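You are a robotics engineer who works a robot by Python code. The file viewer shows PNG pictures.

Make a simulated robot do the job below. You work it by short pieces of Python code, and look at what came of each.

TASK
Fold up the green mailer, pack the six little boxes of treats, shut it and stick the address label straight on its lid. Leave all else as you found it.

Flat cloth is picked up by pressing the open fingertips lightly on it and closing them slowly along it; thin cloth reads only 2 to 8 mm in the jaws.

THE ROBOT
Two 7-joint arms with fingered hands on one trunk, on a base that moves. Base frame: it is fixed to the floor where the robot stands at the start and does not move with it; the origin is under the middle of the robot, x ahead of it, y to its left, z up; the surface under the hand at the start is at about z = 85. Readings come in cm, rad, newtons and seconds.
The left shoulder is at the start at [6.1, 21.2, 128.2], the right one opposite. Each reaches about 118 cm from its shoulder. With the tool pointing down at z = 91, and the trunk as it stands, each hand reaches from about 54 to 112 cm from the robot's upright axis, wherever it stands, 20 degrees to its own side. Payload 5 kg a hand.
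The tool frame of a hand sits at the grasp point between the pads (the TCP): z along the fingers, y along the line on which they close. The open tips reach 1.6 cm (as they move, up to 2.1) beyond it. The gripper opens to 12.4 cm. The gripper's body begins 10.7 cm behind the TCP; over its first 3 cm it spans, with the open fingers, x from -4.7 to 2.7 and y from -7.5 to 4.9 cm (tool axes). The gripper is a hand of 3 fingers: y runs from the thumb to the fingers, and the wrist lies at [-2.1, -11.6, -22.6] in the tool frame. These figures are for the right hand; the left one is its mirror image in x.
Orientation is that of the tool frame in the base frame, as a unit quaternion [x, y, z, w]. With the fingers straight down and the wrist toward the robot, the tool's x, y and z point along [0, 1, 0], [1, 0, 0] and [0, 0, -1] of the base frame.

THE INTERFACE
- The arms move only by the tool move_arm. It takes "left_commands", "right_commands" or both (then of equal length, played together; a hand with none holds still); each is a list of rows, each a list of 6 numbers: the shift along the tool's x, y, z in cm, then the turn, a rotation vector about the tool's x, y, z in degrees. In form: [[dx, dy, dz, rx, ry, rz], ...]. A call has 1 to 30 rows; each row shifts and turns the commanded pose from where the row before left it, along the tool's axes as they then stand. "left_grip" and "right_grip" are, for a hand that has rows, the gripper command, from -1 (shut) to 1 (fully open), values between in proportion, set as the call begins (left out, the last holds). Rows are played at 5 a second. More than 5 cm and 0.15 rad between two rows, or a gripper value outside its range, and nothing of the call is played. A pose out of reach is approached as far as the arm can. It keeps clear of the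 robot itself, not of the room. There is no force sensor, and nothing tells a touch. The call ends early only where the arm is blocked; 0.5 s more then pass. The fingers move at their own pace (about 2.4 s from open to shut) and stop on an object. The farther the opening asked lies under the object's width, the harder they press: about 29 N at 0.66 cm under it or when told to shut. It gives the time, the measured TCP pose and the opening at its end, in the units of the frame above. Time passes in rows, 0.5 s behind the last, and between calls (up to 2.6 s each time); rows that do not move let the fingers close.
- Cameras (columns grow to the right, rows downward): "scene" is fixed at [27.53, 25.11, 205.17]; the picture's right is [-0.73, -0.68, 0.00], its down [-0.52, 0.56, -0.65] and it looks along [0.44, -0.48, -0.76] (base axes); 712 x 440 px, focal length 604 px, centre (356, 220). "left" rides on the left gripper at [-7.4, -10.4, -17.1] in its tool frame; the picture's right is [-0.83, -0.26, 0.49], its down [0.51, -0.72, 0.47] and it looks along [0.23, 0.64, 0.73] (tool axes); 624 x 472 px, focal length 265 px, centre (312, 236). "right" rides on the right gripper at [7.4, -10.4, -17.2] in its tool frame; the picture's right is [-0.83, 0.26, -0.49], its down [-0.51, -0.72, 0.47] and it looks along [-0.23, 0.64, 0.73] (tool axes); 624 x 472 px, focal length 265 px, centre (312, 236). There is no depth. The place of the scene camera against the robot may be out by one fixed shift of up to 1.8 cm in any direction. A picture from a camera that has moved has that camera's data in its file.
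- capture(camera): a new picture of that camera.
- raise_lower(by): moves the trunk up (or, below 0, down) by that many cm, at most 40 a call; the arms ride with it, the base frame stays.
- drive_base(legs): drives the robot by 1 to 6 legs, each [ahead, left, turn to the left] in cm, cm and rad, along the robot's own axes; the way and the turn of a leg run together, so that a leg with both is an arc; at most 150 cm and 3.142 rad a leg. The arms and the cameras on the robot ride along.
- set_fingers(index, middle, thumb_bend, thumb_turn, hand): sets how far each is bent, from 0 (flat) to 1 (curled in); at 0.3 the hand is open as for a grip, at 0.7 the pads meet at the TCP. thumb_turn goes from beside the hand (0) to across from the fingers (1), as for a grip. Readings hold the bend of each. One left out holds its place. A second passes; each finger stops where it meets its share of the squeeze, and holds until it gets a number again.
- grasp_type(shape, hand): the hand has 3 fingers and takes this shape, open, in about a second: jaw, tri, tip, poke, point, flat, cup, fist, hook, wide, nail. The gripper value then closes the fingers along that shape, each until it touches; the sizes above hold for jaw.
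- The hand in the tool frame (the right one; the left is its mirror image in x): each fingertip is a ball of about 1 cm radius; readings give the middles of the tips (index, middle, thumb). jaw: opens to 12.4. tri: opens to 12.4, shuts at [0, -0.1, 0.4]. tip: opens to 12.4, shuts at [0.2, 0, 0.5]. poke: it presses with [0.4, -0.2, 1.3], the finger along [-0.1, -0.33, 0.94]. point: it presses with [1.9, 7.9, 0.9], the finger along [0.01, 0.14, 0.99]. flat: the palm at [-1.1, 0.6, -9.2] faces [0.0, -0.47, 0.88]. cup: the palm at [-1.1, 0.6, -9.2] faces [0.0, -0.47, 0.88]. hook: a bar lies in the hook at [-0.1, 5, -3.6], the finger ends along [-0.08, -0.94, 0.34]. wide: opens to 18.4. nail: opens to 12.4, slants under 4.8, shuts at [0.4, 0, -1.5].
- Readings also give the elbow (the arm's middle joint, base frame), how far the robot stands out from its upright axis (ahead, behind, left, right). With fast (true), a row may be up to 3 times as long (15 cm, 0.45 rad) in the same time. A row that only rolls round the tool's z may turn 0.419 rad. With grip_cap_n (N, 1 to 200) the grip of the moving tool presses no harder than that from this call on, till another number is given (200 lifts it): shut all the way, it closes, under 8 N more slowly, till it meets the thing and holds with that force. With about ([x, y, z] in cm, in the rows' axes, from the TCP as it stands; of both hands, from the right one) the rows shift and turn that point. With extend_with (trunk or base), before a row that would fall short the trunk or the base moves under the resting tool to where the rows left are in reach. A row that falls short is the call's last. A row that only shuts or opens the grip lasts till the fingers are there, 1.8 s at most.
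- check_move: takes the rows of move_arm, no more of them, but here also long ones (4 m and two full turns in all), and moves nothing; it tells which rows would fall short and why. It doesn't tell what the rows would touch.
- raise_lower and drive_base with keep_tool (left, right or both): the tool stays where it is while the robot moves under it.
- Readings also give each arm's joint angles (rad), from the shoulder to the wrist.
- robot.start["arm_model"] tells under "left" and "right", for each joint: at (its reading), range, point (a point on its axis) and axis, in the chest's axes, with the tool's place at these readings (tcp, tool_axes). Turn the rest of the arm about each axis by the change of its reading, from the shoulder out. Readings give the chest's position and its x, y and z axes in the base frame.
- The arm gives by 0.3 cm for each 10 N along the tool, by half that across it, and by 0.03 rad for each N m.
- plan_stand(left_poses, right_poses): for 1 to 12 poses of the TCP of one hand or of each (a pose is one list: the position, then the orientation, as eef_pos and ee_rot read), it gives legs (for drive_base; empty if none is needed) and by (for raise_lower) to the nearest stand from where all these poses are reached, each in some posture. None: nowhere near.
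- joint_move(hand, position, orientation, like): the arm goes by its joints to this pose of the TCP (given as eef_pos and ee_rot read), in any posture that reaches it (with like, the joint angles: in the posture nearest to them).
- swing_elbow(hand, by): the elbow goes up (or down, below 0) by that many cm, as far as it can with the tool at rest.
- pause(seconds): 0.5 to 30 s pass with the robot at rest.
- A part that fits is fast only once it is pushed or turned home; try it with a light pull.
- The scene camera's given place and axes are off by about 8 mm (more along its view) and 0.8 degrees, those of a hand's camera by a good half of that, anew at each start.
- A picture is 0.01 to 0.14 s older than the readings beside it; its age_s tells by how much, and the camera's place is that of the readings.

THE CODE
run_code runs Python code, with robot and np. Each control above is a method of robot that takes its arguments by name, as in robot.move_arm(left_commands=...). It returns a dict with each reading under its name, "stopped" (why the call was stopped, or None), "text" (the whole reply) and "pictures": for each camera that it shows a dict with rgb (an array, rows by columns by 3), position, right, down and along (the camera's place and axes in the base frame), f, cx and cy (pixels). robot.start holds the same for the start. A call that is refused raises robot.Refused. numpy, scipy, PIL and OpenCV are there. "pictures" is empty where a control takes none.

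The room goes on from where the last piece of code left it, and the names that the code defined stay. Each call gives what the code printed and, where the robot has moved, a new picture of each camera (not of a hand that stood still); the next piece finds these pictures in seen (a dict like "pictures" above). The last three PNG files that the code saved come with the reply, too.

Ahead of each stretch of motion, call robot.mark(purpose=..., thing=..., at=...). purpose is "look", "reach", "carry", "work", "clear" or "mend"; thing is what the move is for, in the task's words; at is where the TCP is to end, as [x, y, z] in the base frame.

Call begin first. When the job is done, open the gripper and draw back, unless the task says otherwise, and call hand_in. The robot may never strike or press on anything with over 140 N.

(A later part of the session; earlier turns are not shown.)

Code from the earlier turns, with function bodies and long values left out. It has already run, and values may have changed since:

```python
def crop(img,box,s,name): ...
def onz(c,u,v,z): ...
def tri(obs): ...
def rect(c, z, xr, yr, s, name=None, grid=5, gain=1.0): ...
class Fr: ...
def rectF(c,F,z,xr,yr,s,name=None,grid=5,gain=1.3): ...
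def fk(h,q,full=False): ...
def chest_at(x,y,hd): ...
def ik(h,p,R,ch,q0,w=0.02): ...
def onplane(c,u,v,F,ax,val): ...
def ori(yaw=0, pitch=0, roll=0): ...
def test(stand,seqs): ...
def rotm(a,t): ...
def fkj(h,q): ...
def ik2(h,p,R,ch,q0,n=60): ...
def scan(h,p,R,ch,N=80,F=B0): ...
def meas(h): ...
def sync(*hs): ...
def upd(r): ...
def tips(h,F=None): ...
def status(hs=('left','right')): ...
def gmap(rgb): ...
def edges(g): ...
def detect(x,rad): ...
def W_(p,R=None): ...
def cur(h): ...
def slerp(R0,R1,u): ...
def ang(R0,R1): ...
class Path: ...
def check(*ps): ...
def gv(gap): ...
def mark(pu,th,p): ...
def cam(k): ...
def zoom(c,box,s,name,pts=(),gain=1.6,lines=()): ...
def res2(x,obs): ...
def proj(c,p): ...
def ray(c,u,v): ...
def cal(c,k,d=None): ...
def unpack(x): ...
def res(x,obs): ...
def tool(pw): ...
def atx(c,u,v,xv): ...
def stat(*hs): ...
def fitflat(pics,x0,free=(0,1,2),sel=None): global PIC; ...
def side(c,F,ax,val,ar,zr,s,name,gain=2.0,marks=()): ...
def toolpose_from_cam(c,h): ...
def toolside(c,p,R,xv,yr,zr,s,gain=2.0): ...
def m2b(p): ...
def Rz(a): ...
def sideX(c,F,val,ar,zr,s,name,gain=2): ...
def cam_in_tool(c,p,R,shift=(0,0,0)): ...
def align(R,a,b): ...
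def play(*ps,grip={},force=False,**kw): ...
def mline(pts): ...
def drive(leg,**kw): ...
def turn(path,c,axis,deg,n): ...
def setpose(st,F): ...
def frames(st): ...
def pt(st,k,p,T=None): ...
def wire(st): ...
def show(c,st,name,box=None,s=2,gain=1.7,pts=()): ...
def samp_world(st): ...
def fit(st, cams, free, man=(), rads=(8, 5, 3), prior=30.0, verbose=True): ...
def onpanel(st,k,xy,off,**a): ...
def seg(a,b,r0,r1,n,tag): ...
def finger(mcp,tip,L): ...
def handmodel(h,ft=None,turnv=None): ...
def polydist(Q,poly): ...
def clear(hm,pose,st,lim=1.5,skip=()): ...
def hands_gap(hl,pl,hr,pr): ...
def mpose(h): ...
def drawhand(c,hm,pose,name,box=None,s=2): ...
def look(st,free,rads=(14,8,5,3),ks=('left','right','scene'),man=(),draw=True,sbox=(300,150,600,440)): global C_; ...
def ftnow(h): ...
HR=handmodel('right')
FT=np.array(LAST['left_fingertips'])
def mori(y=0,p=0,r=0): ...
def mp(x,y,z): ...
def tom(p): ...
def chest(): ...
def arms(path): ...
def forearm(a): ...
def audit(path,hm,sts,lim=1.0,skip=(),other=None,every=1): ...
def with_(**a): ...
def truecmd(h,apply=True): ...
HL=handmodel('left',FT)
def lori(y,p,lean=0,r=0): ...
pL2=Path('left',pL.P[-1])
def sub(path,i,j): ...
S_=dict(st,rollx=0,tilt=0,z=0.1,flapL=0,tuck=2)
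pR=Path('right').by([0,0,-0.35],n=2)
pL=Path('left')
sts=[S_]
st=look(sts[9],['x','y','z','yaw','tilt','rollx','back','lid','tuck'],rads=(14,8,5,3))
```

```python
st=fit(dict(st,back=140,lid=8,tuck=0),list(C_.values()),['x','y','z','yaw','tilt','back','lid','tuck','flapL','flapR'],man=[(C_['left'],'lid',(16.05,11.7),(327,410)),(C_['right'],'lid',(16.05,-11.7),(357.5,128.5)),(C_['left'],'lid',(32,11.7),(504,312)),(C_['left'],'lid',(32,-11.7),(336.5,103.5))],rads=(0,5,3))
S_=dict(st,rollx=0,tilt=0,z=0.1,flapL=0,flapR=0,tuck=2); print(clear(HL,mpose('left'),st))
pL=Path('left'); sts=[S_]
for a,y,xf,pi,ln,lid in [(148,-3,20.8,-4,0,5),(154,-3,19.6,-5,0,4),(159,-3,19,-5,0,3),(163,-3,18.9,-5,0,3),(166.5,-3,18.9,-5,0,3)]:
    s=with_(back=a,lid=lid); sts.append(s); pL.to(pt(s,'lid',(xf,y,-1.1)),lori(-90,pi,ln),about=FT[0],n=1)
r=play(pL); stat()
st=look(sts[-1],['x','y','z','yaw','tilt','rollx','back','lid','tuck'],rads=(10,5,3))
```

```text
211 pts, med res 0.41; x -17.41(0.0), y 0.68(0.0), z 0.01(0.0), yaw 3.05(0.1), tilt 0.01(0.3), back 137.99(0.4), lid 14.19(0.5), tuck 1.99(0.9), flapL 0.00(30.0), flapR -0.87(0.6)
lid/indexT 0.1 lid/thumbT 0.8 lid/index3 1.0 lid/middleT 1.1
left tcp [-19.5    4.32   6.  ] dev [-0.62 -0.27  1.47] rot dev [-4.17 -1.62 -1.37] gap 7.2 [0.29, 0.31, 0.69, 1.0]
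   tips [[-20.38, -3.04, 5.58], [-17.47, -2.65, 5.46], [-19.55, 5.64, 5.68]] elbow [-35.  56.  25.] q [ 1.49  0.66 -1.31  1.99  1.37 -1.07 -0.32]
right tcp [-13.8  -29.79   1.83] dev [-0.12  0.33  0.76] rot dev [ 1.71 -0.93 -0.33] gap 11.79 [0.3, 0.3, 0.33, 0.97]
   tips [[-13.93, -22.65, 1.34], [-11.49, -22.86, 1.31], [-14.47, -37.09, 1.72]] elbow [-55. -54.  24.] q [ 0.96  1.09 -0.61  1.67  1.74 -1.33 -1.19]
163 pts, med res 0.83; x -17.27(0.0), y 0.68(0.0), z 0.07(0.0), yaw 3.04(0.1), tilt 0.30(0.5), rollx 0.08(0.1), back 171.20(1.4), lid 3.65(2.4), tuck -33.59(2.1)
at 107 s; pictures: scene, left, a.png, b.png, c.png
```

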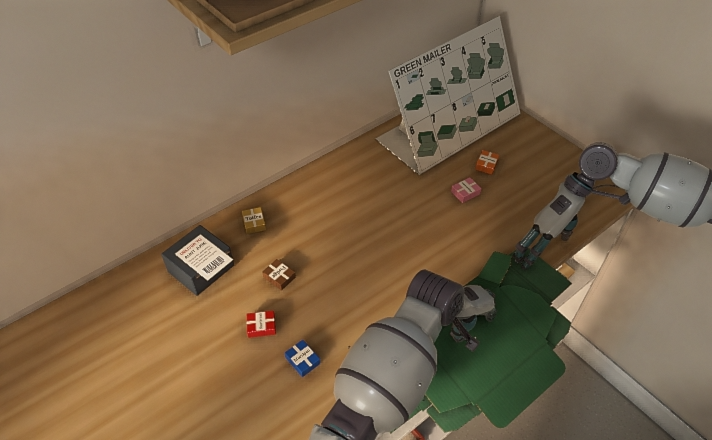

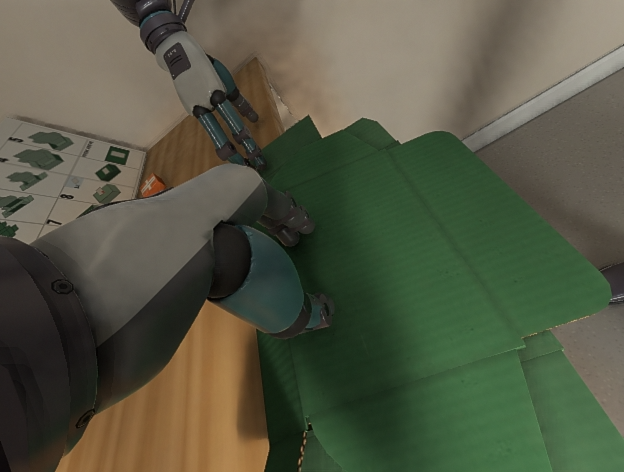

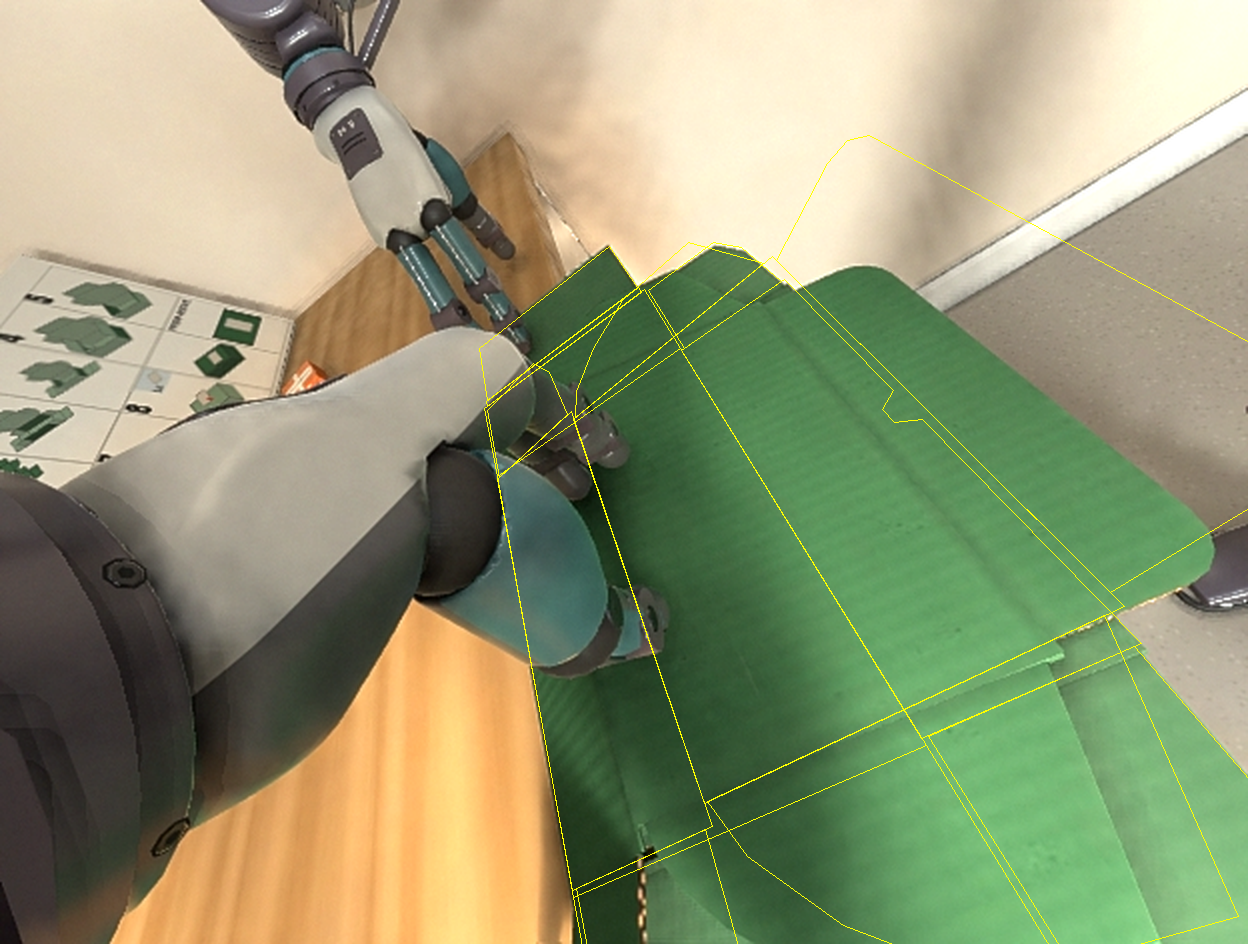

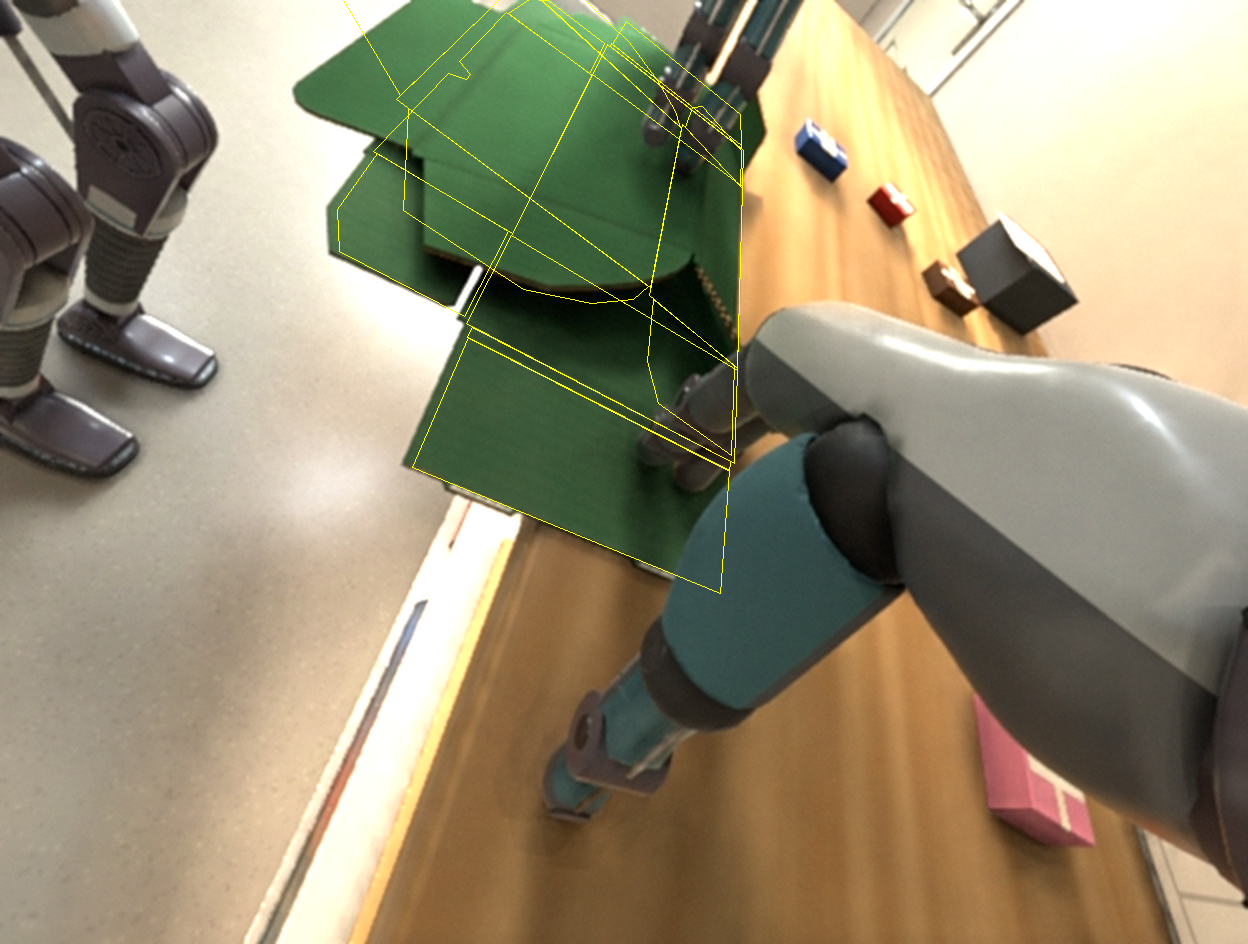

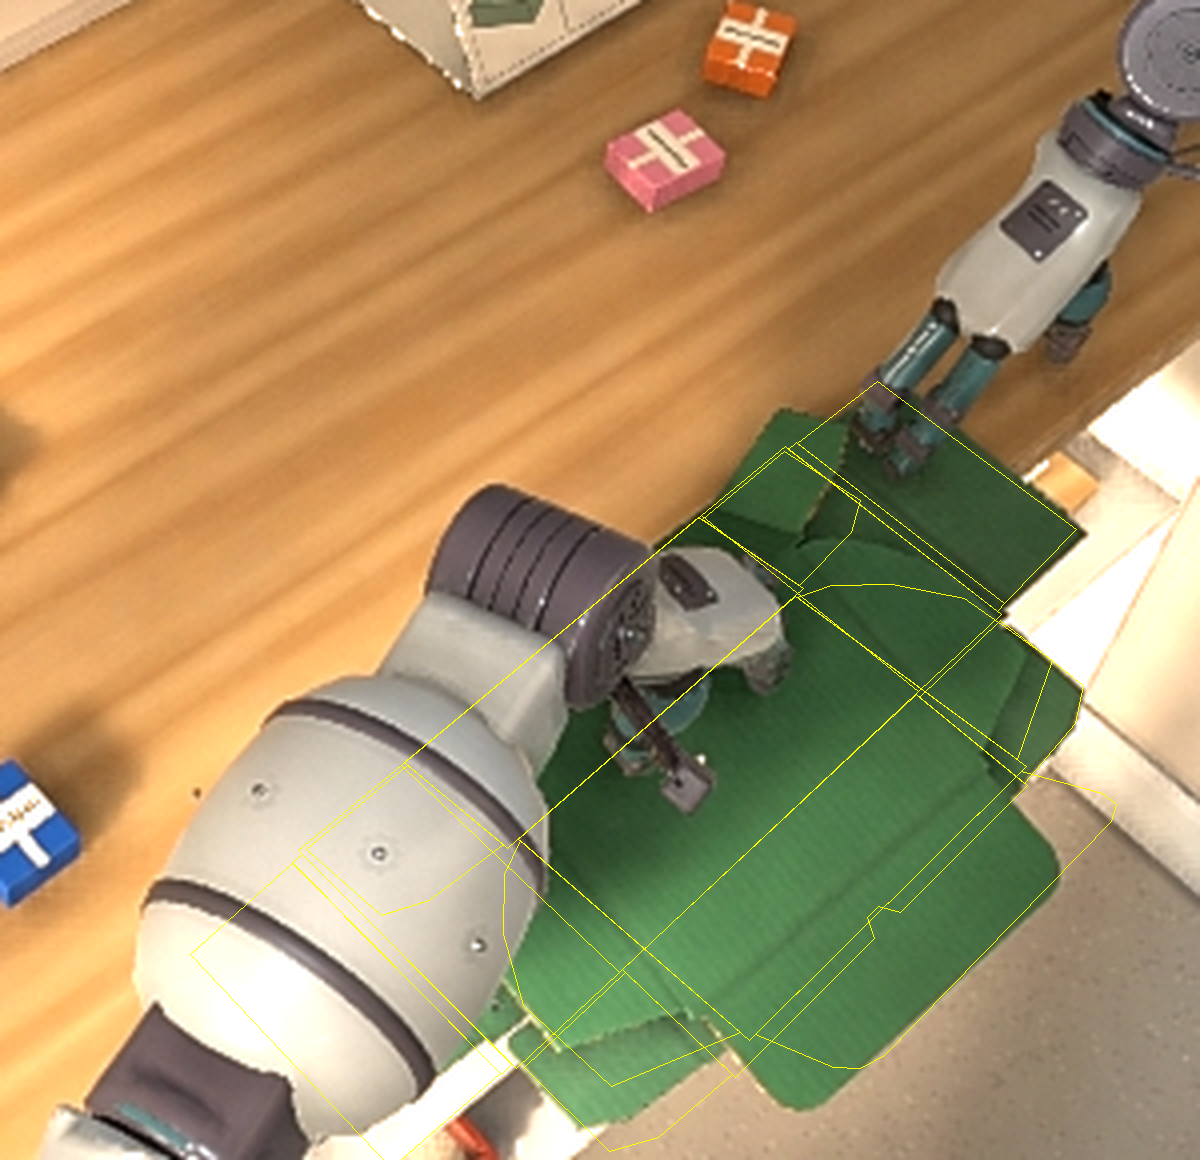

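```python
cl_,cr_,cs_=C_['left'],C_['right'],C_['scene']
man=[(cl_,'lid',(16.05,11.7),(321.5,424)),(cl_,'lid',(32,11.7),(531.5,328.5)),(cl_,'lid',(32,-11.7),(393.5,142.5)),(cr_,'lid',(16.05,-11.7),(347,129)),(cr_,'flapR',(28.9,-18.55),(212,123)),(cs_,'earBR',(8.4,-20.2),(495,252)),(cs_,'earBR',(14.2,-20.2),(512,255))]
st=fit(dict(S_,back=138,lid=55,tuck=0,earBR=-20,earBL=-20),[cl_,cr_,cs_],['x','y','z','yaw','tilt','back','lid','tuck','flapR','flapL','earBR','earBL','front'],man=man,rads=(0,6,3))
show(cl_,st,'a.png'); show(cr_,st,'b.png',(130,0,430,260),4.5,gain=2.2); show(cs_,st,'c.png',(380,220,600,440),5.5)
print(clear(HL,mpose('left'),st))
```

```text
127 pts, med res 0.64; x -16.63(0.0), y 0.56(0.0), z 0.28(0.0), yaw 0.88(0.1), tilt 2.26(0.5), back 150.09(0.5), lid 37.54(0.7), tuck 22.63(1.2), flapR 8.43(1.0), flapL -3.02(1.4), earBR -22.49(1.4), earBL -5.84(1.3), front 4.20(2.2)
lid/middleT 0.5 lid/thumbT 0.9 lid/indexT 1.0 back/middleT 1.4
at 107 s; pictures: a.png, b.png, c.png
```

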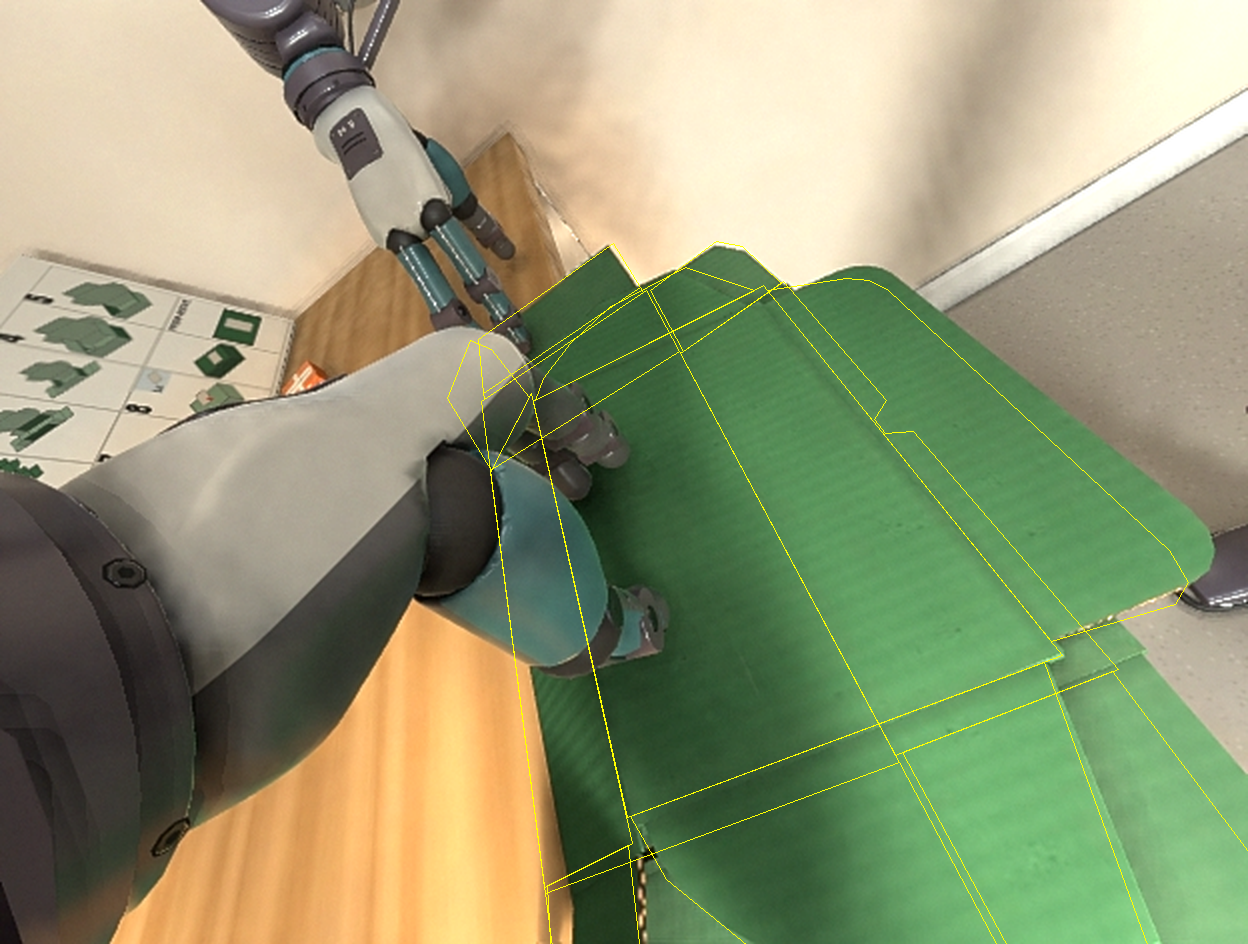

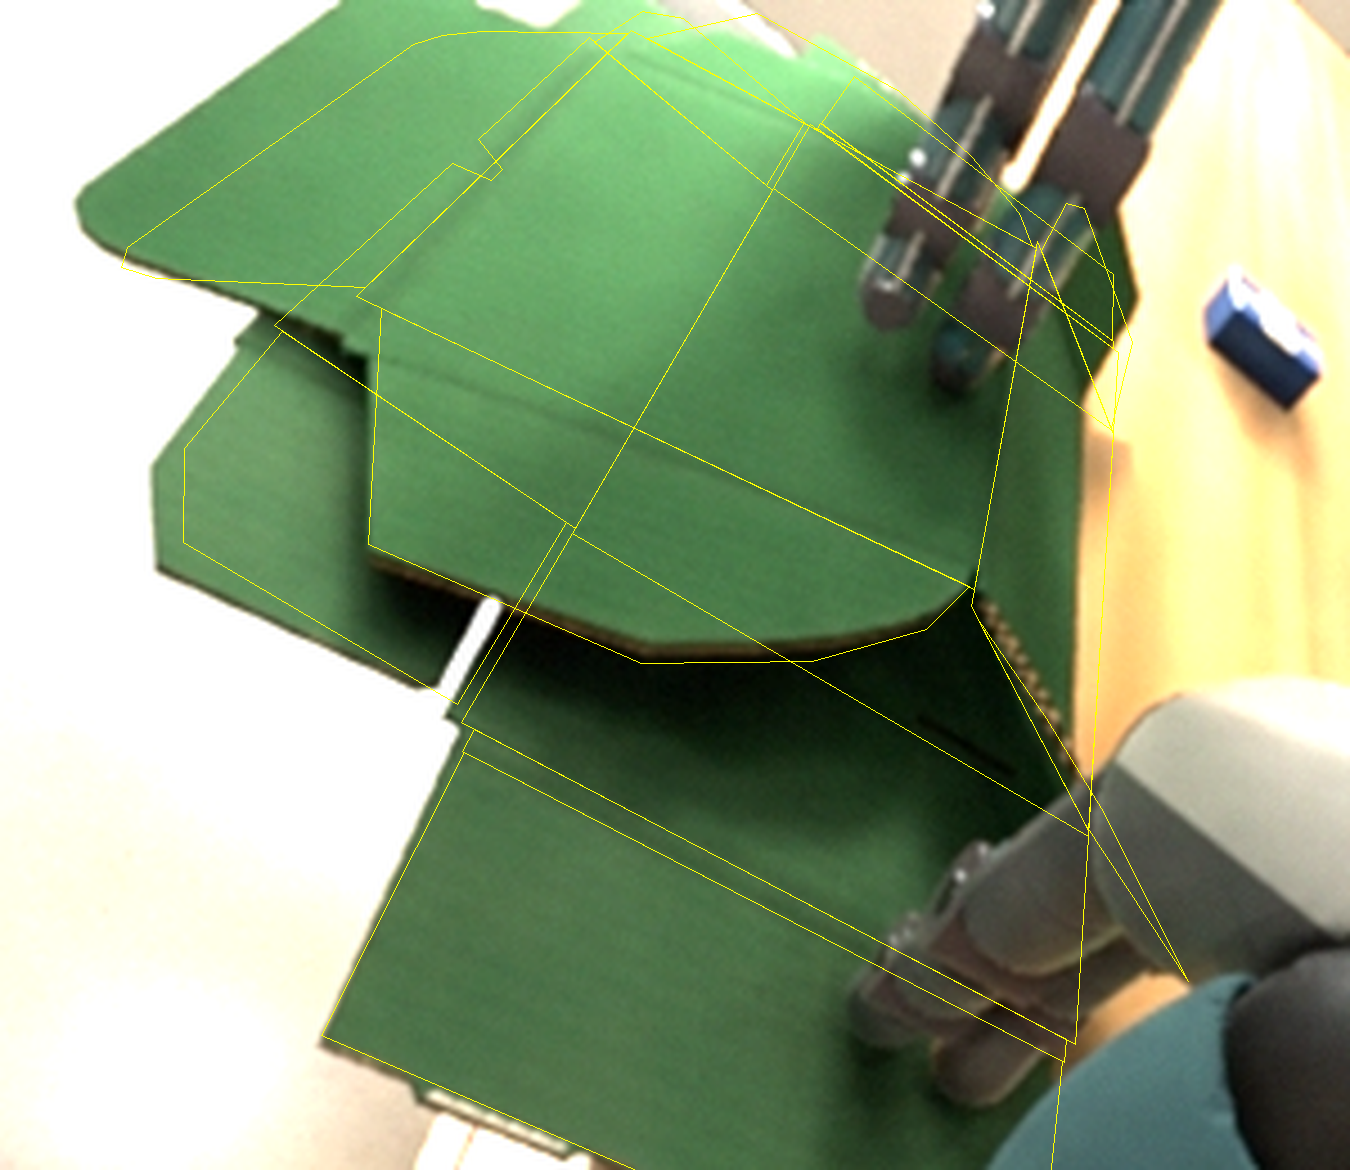

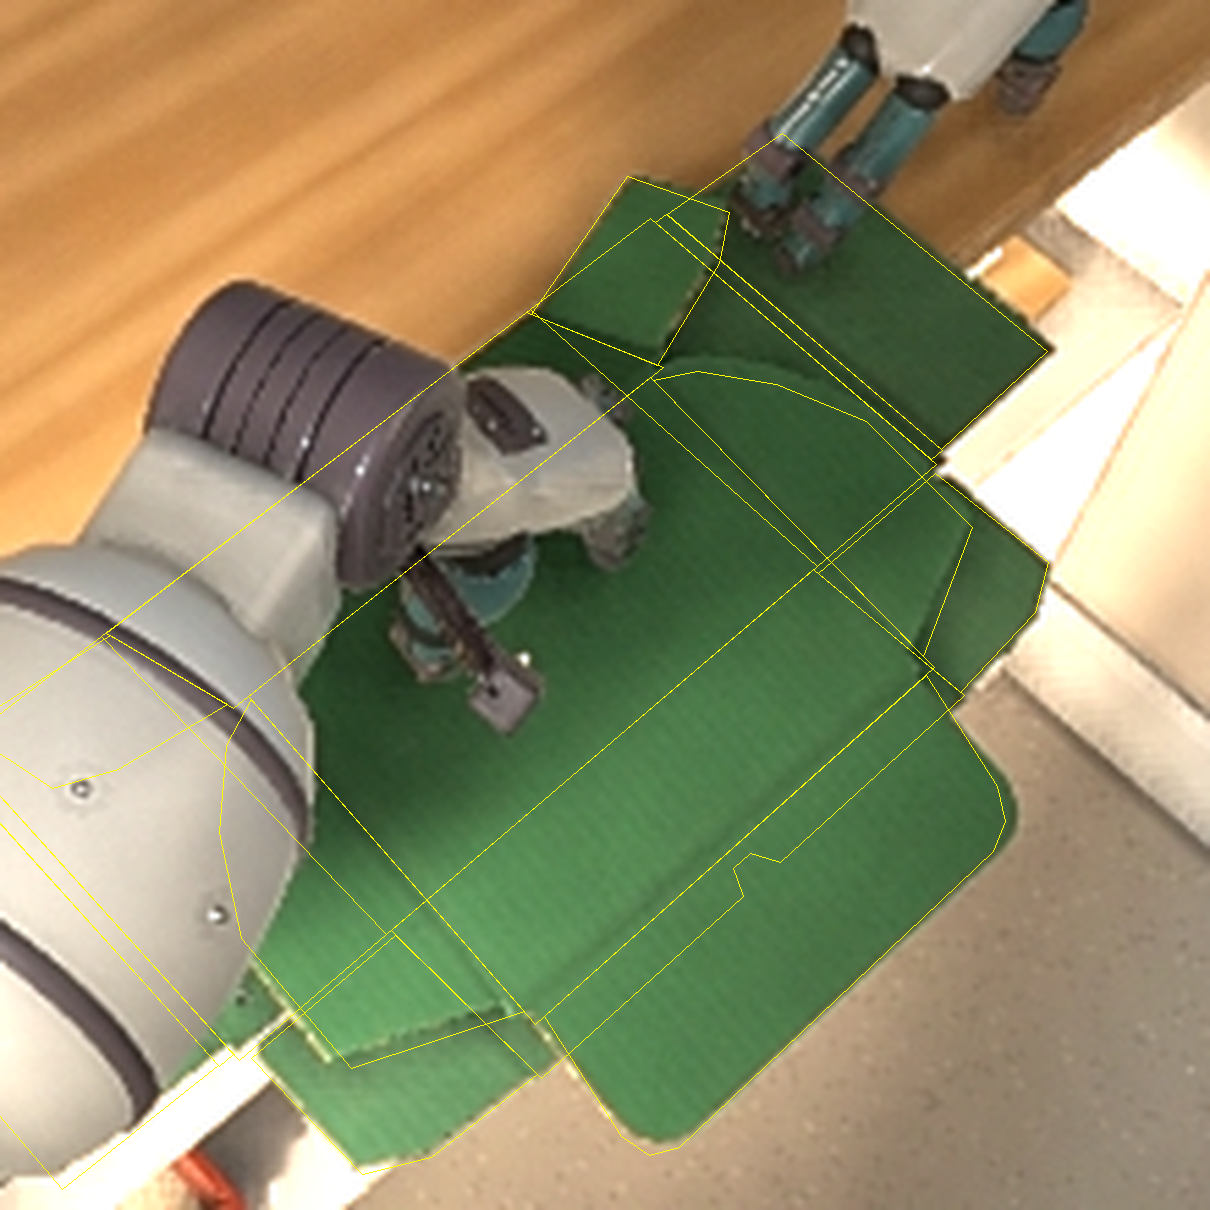

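```python
pL=Path('left'); sts=[S_]
for a,y,xf,pi,ln,lid in [(148,-3,20,-4,0,5),(140,-2,22,-3,0,6),(132,0,24,-1,0,7),(124,3,25.5,0,-3,8),(116,6,26.5,1,-6,8),(109,9,26.5,4,-8,7),(103,12,26.5,10,-8,6),(96,14.5,26.5,17,-9,5),(88,15.5,26.5,24,-10,3),(80,16.3,26.5,30,-11,1),(72,16.5,26.5,35,-12,0),(64,16.8,26.5,38,-12,0)]:
    s=with_(back=a,lid=lid); sts.append(s); pL.to(pt(s,'lid',(xf,y,-1.1)),lori(-90,pi,ln),about=FT[0],n=1)
audit(pL,HL,sts,0.0,every=2)
mark('clear','back wall and lid of the green mailer',pL.P[-1][0])
r=play(pL); stat()
C_={k:cam(k) for k in('left','right','scene')}
zoom(C_['left'],(0,0,624,472),2,'a.png'); zoom(C_['scene'],(300,150,600,440),4,'c.png')
```

```text
0 el [-34.  55.  25.] m0.56    lid/thumb2 -0.8 lid/thumb3 -0.8 lid/index1 -0.5 lid/index2 -0.5 lid/middle2 -0.4 lid/middle3 -0.4
2 el [-34.  57.  27.] m0.51    
4 el [-37.  61.  30.] m0.50    
6 el [-39.  64.  30.] m0.62    
8 el [-43.  66.  28.] m0.76    
10 el [-43.  64.  25.] m0.62    flapL/index2 -0.0 flapL/index3 -0.0
12 el [-41.  61.  22.] m0.52    flapL/index2 -0.5 flapL/index3 -0.5
left tcp [-1.48 24.09 11.88] dev [-0.03 -0.05 -0.09] rot dev [ 0.02 -0.31 -0.14] gap 6.6 [0.32, 0.3, 0.69, 1.0]
   tips [[-1.54, 18.44, 15.85], [1.11, 18.25, 15.51], [-1.76, 24.9, 10.83]] elbow [-40.  61.  21.] q [ 1.28  0.76 -0.86  1.33  2.34 -1.22 -1.21]
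right tcp [-13.64 -30.08   1.79] dev [0.03 0.04 0.72] rot dev [ 1.71 -0.8   0.25] gap 12.33 [0.3, 0.3, 0.3, 0.97]
   tips [[-13.85, -22.94, 1.3], [-11.57, -22.97, 1.17], [-14.25, -37.39, 1.68]] elbow [-55. -54.  24.] q [ 0.96  1.09 -0.61  1.67  1.75 -1.34 -1.19]
at 111 s; pictures: scene, right, left, a.png, c.png
```

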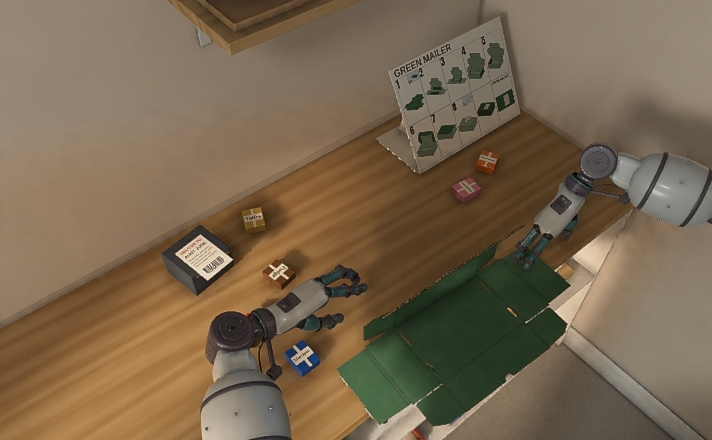

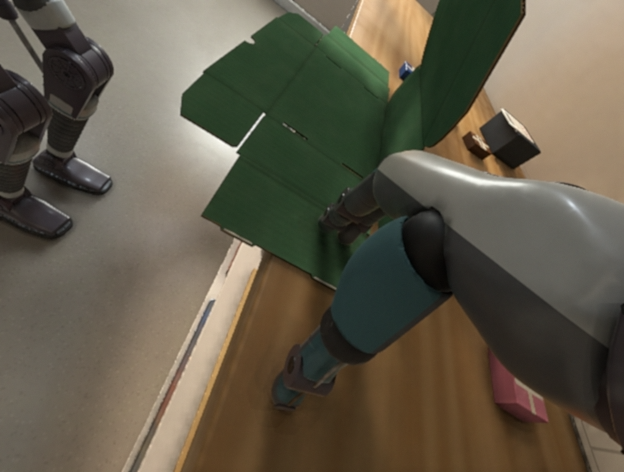

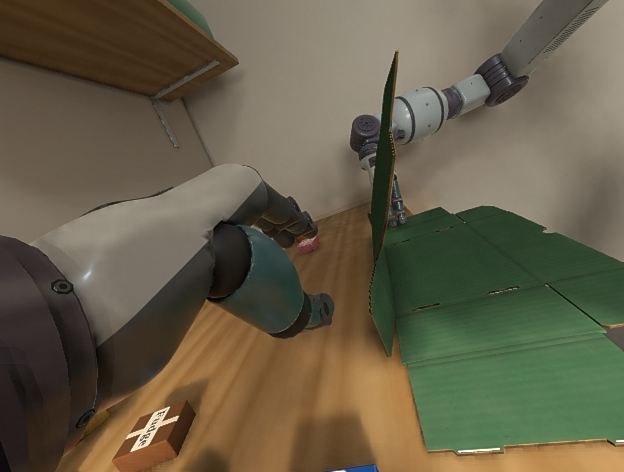

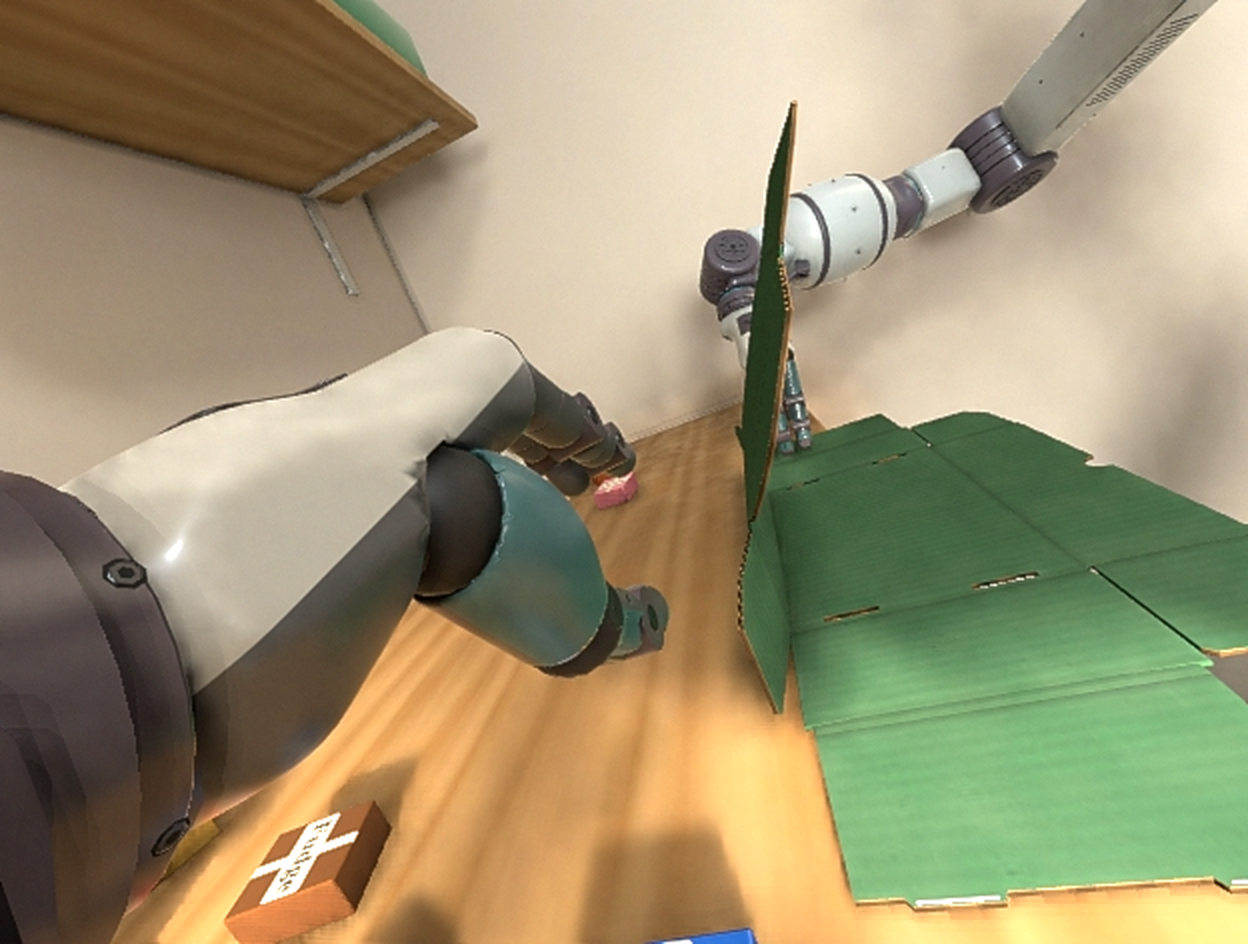

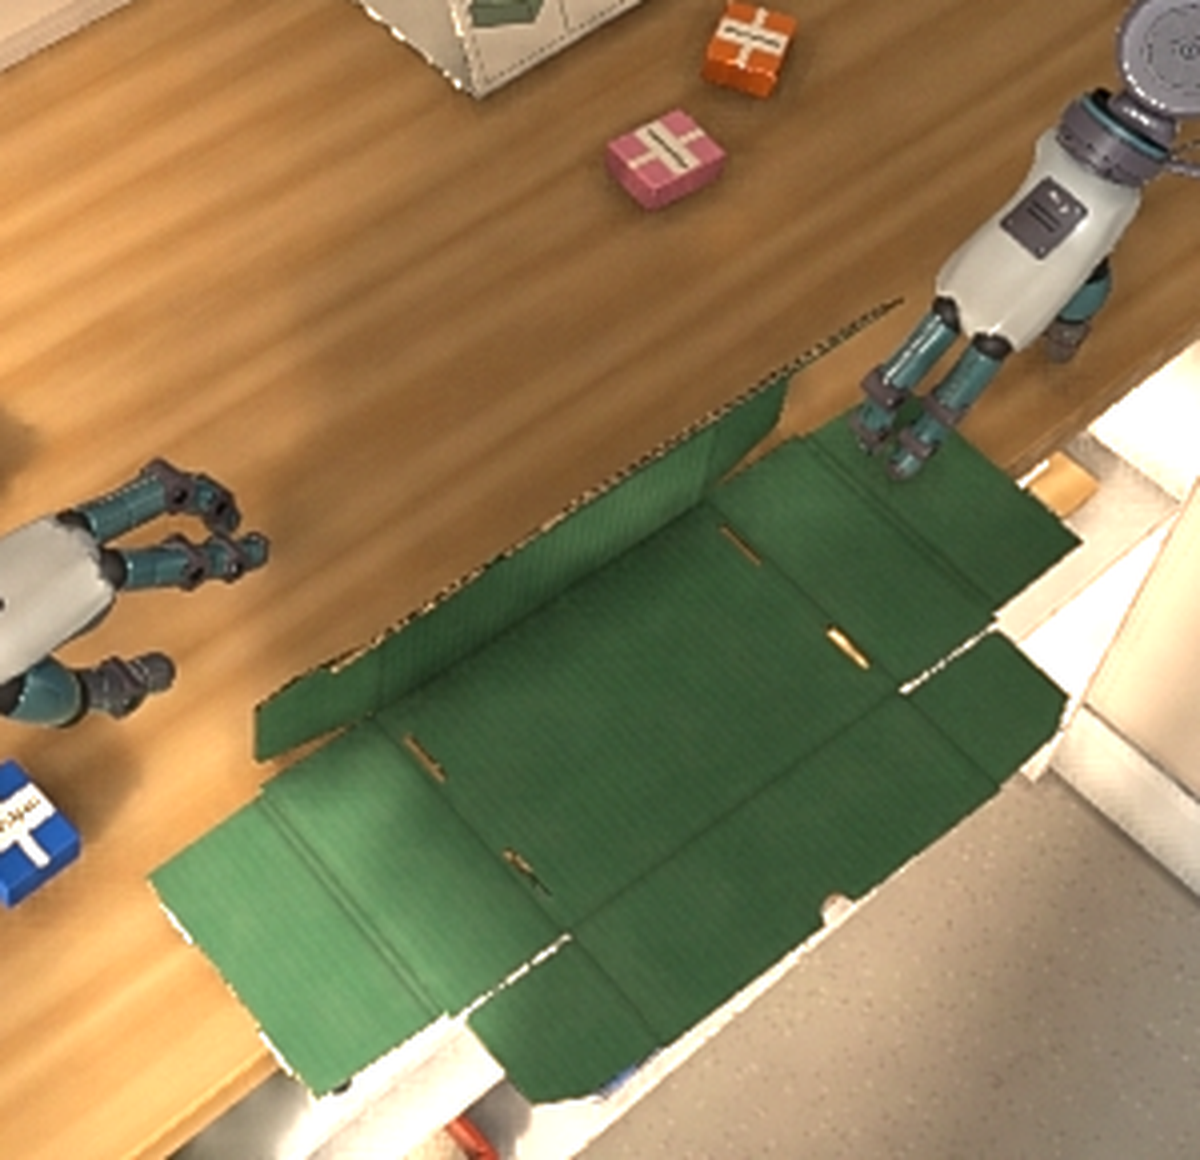

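```python
cl_,cr_,cs_=C_['left'],C_['right'],C_['scene']
man=[(cl_,'lid',(16.05,11.7),(375.5,262)),(cl_,'flapL',(28.9,18.55),(394.5,155)),(cl_,'lid',(32,11.7),(391,129)),(cl_,'tuck',(38.55,10.65),(397.5,52)),(cl_,'earBL',(8.4,20.2),(389.5,356)),(cl_,'earBL',(14.2,20.2),(370,313)),(cs_,'earBL',(8.4,20.2),(364,340.5)),(cs_,'earBR',(8.4,-20.2),(495,256))]
st=fit(dict(S_,x=-15.4,y=.6,yaw=-2.5,back=82,lid=30,tuck=0,earBR=-12,earBL=-12),[cl_,cr_,cs_],['x','y','z','yaw','tilt','back','lid','tuck','earBR','earBL','front'],man=man,rads=(0,6,3))
show(cl_,st,'a.png'); show(cr_,st,'b.png'); show(cs_,st,'c.png',(330,200,600,440),5)
```

```text
295 pts, med res 0.44; x -15.09(0.0), y 0.62(0.0), z 0.06(0.0), yaw -2.69(0.1), tilt -0.16(0.3), back 89.15(0.4), lid 24.79(0.4), tuck 0.57(0.7), earBR -8.50(1.0), earBL -9.72(0.4), front 0.18(0.9)
at 111 s; pictures: a.png, b.png, c.png
```

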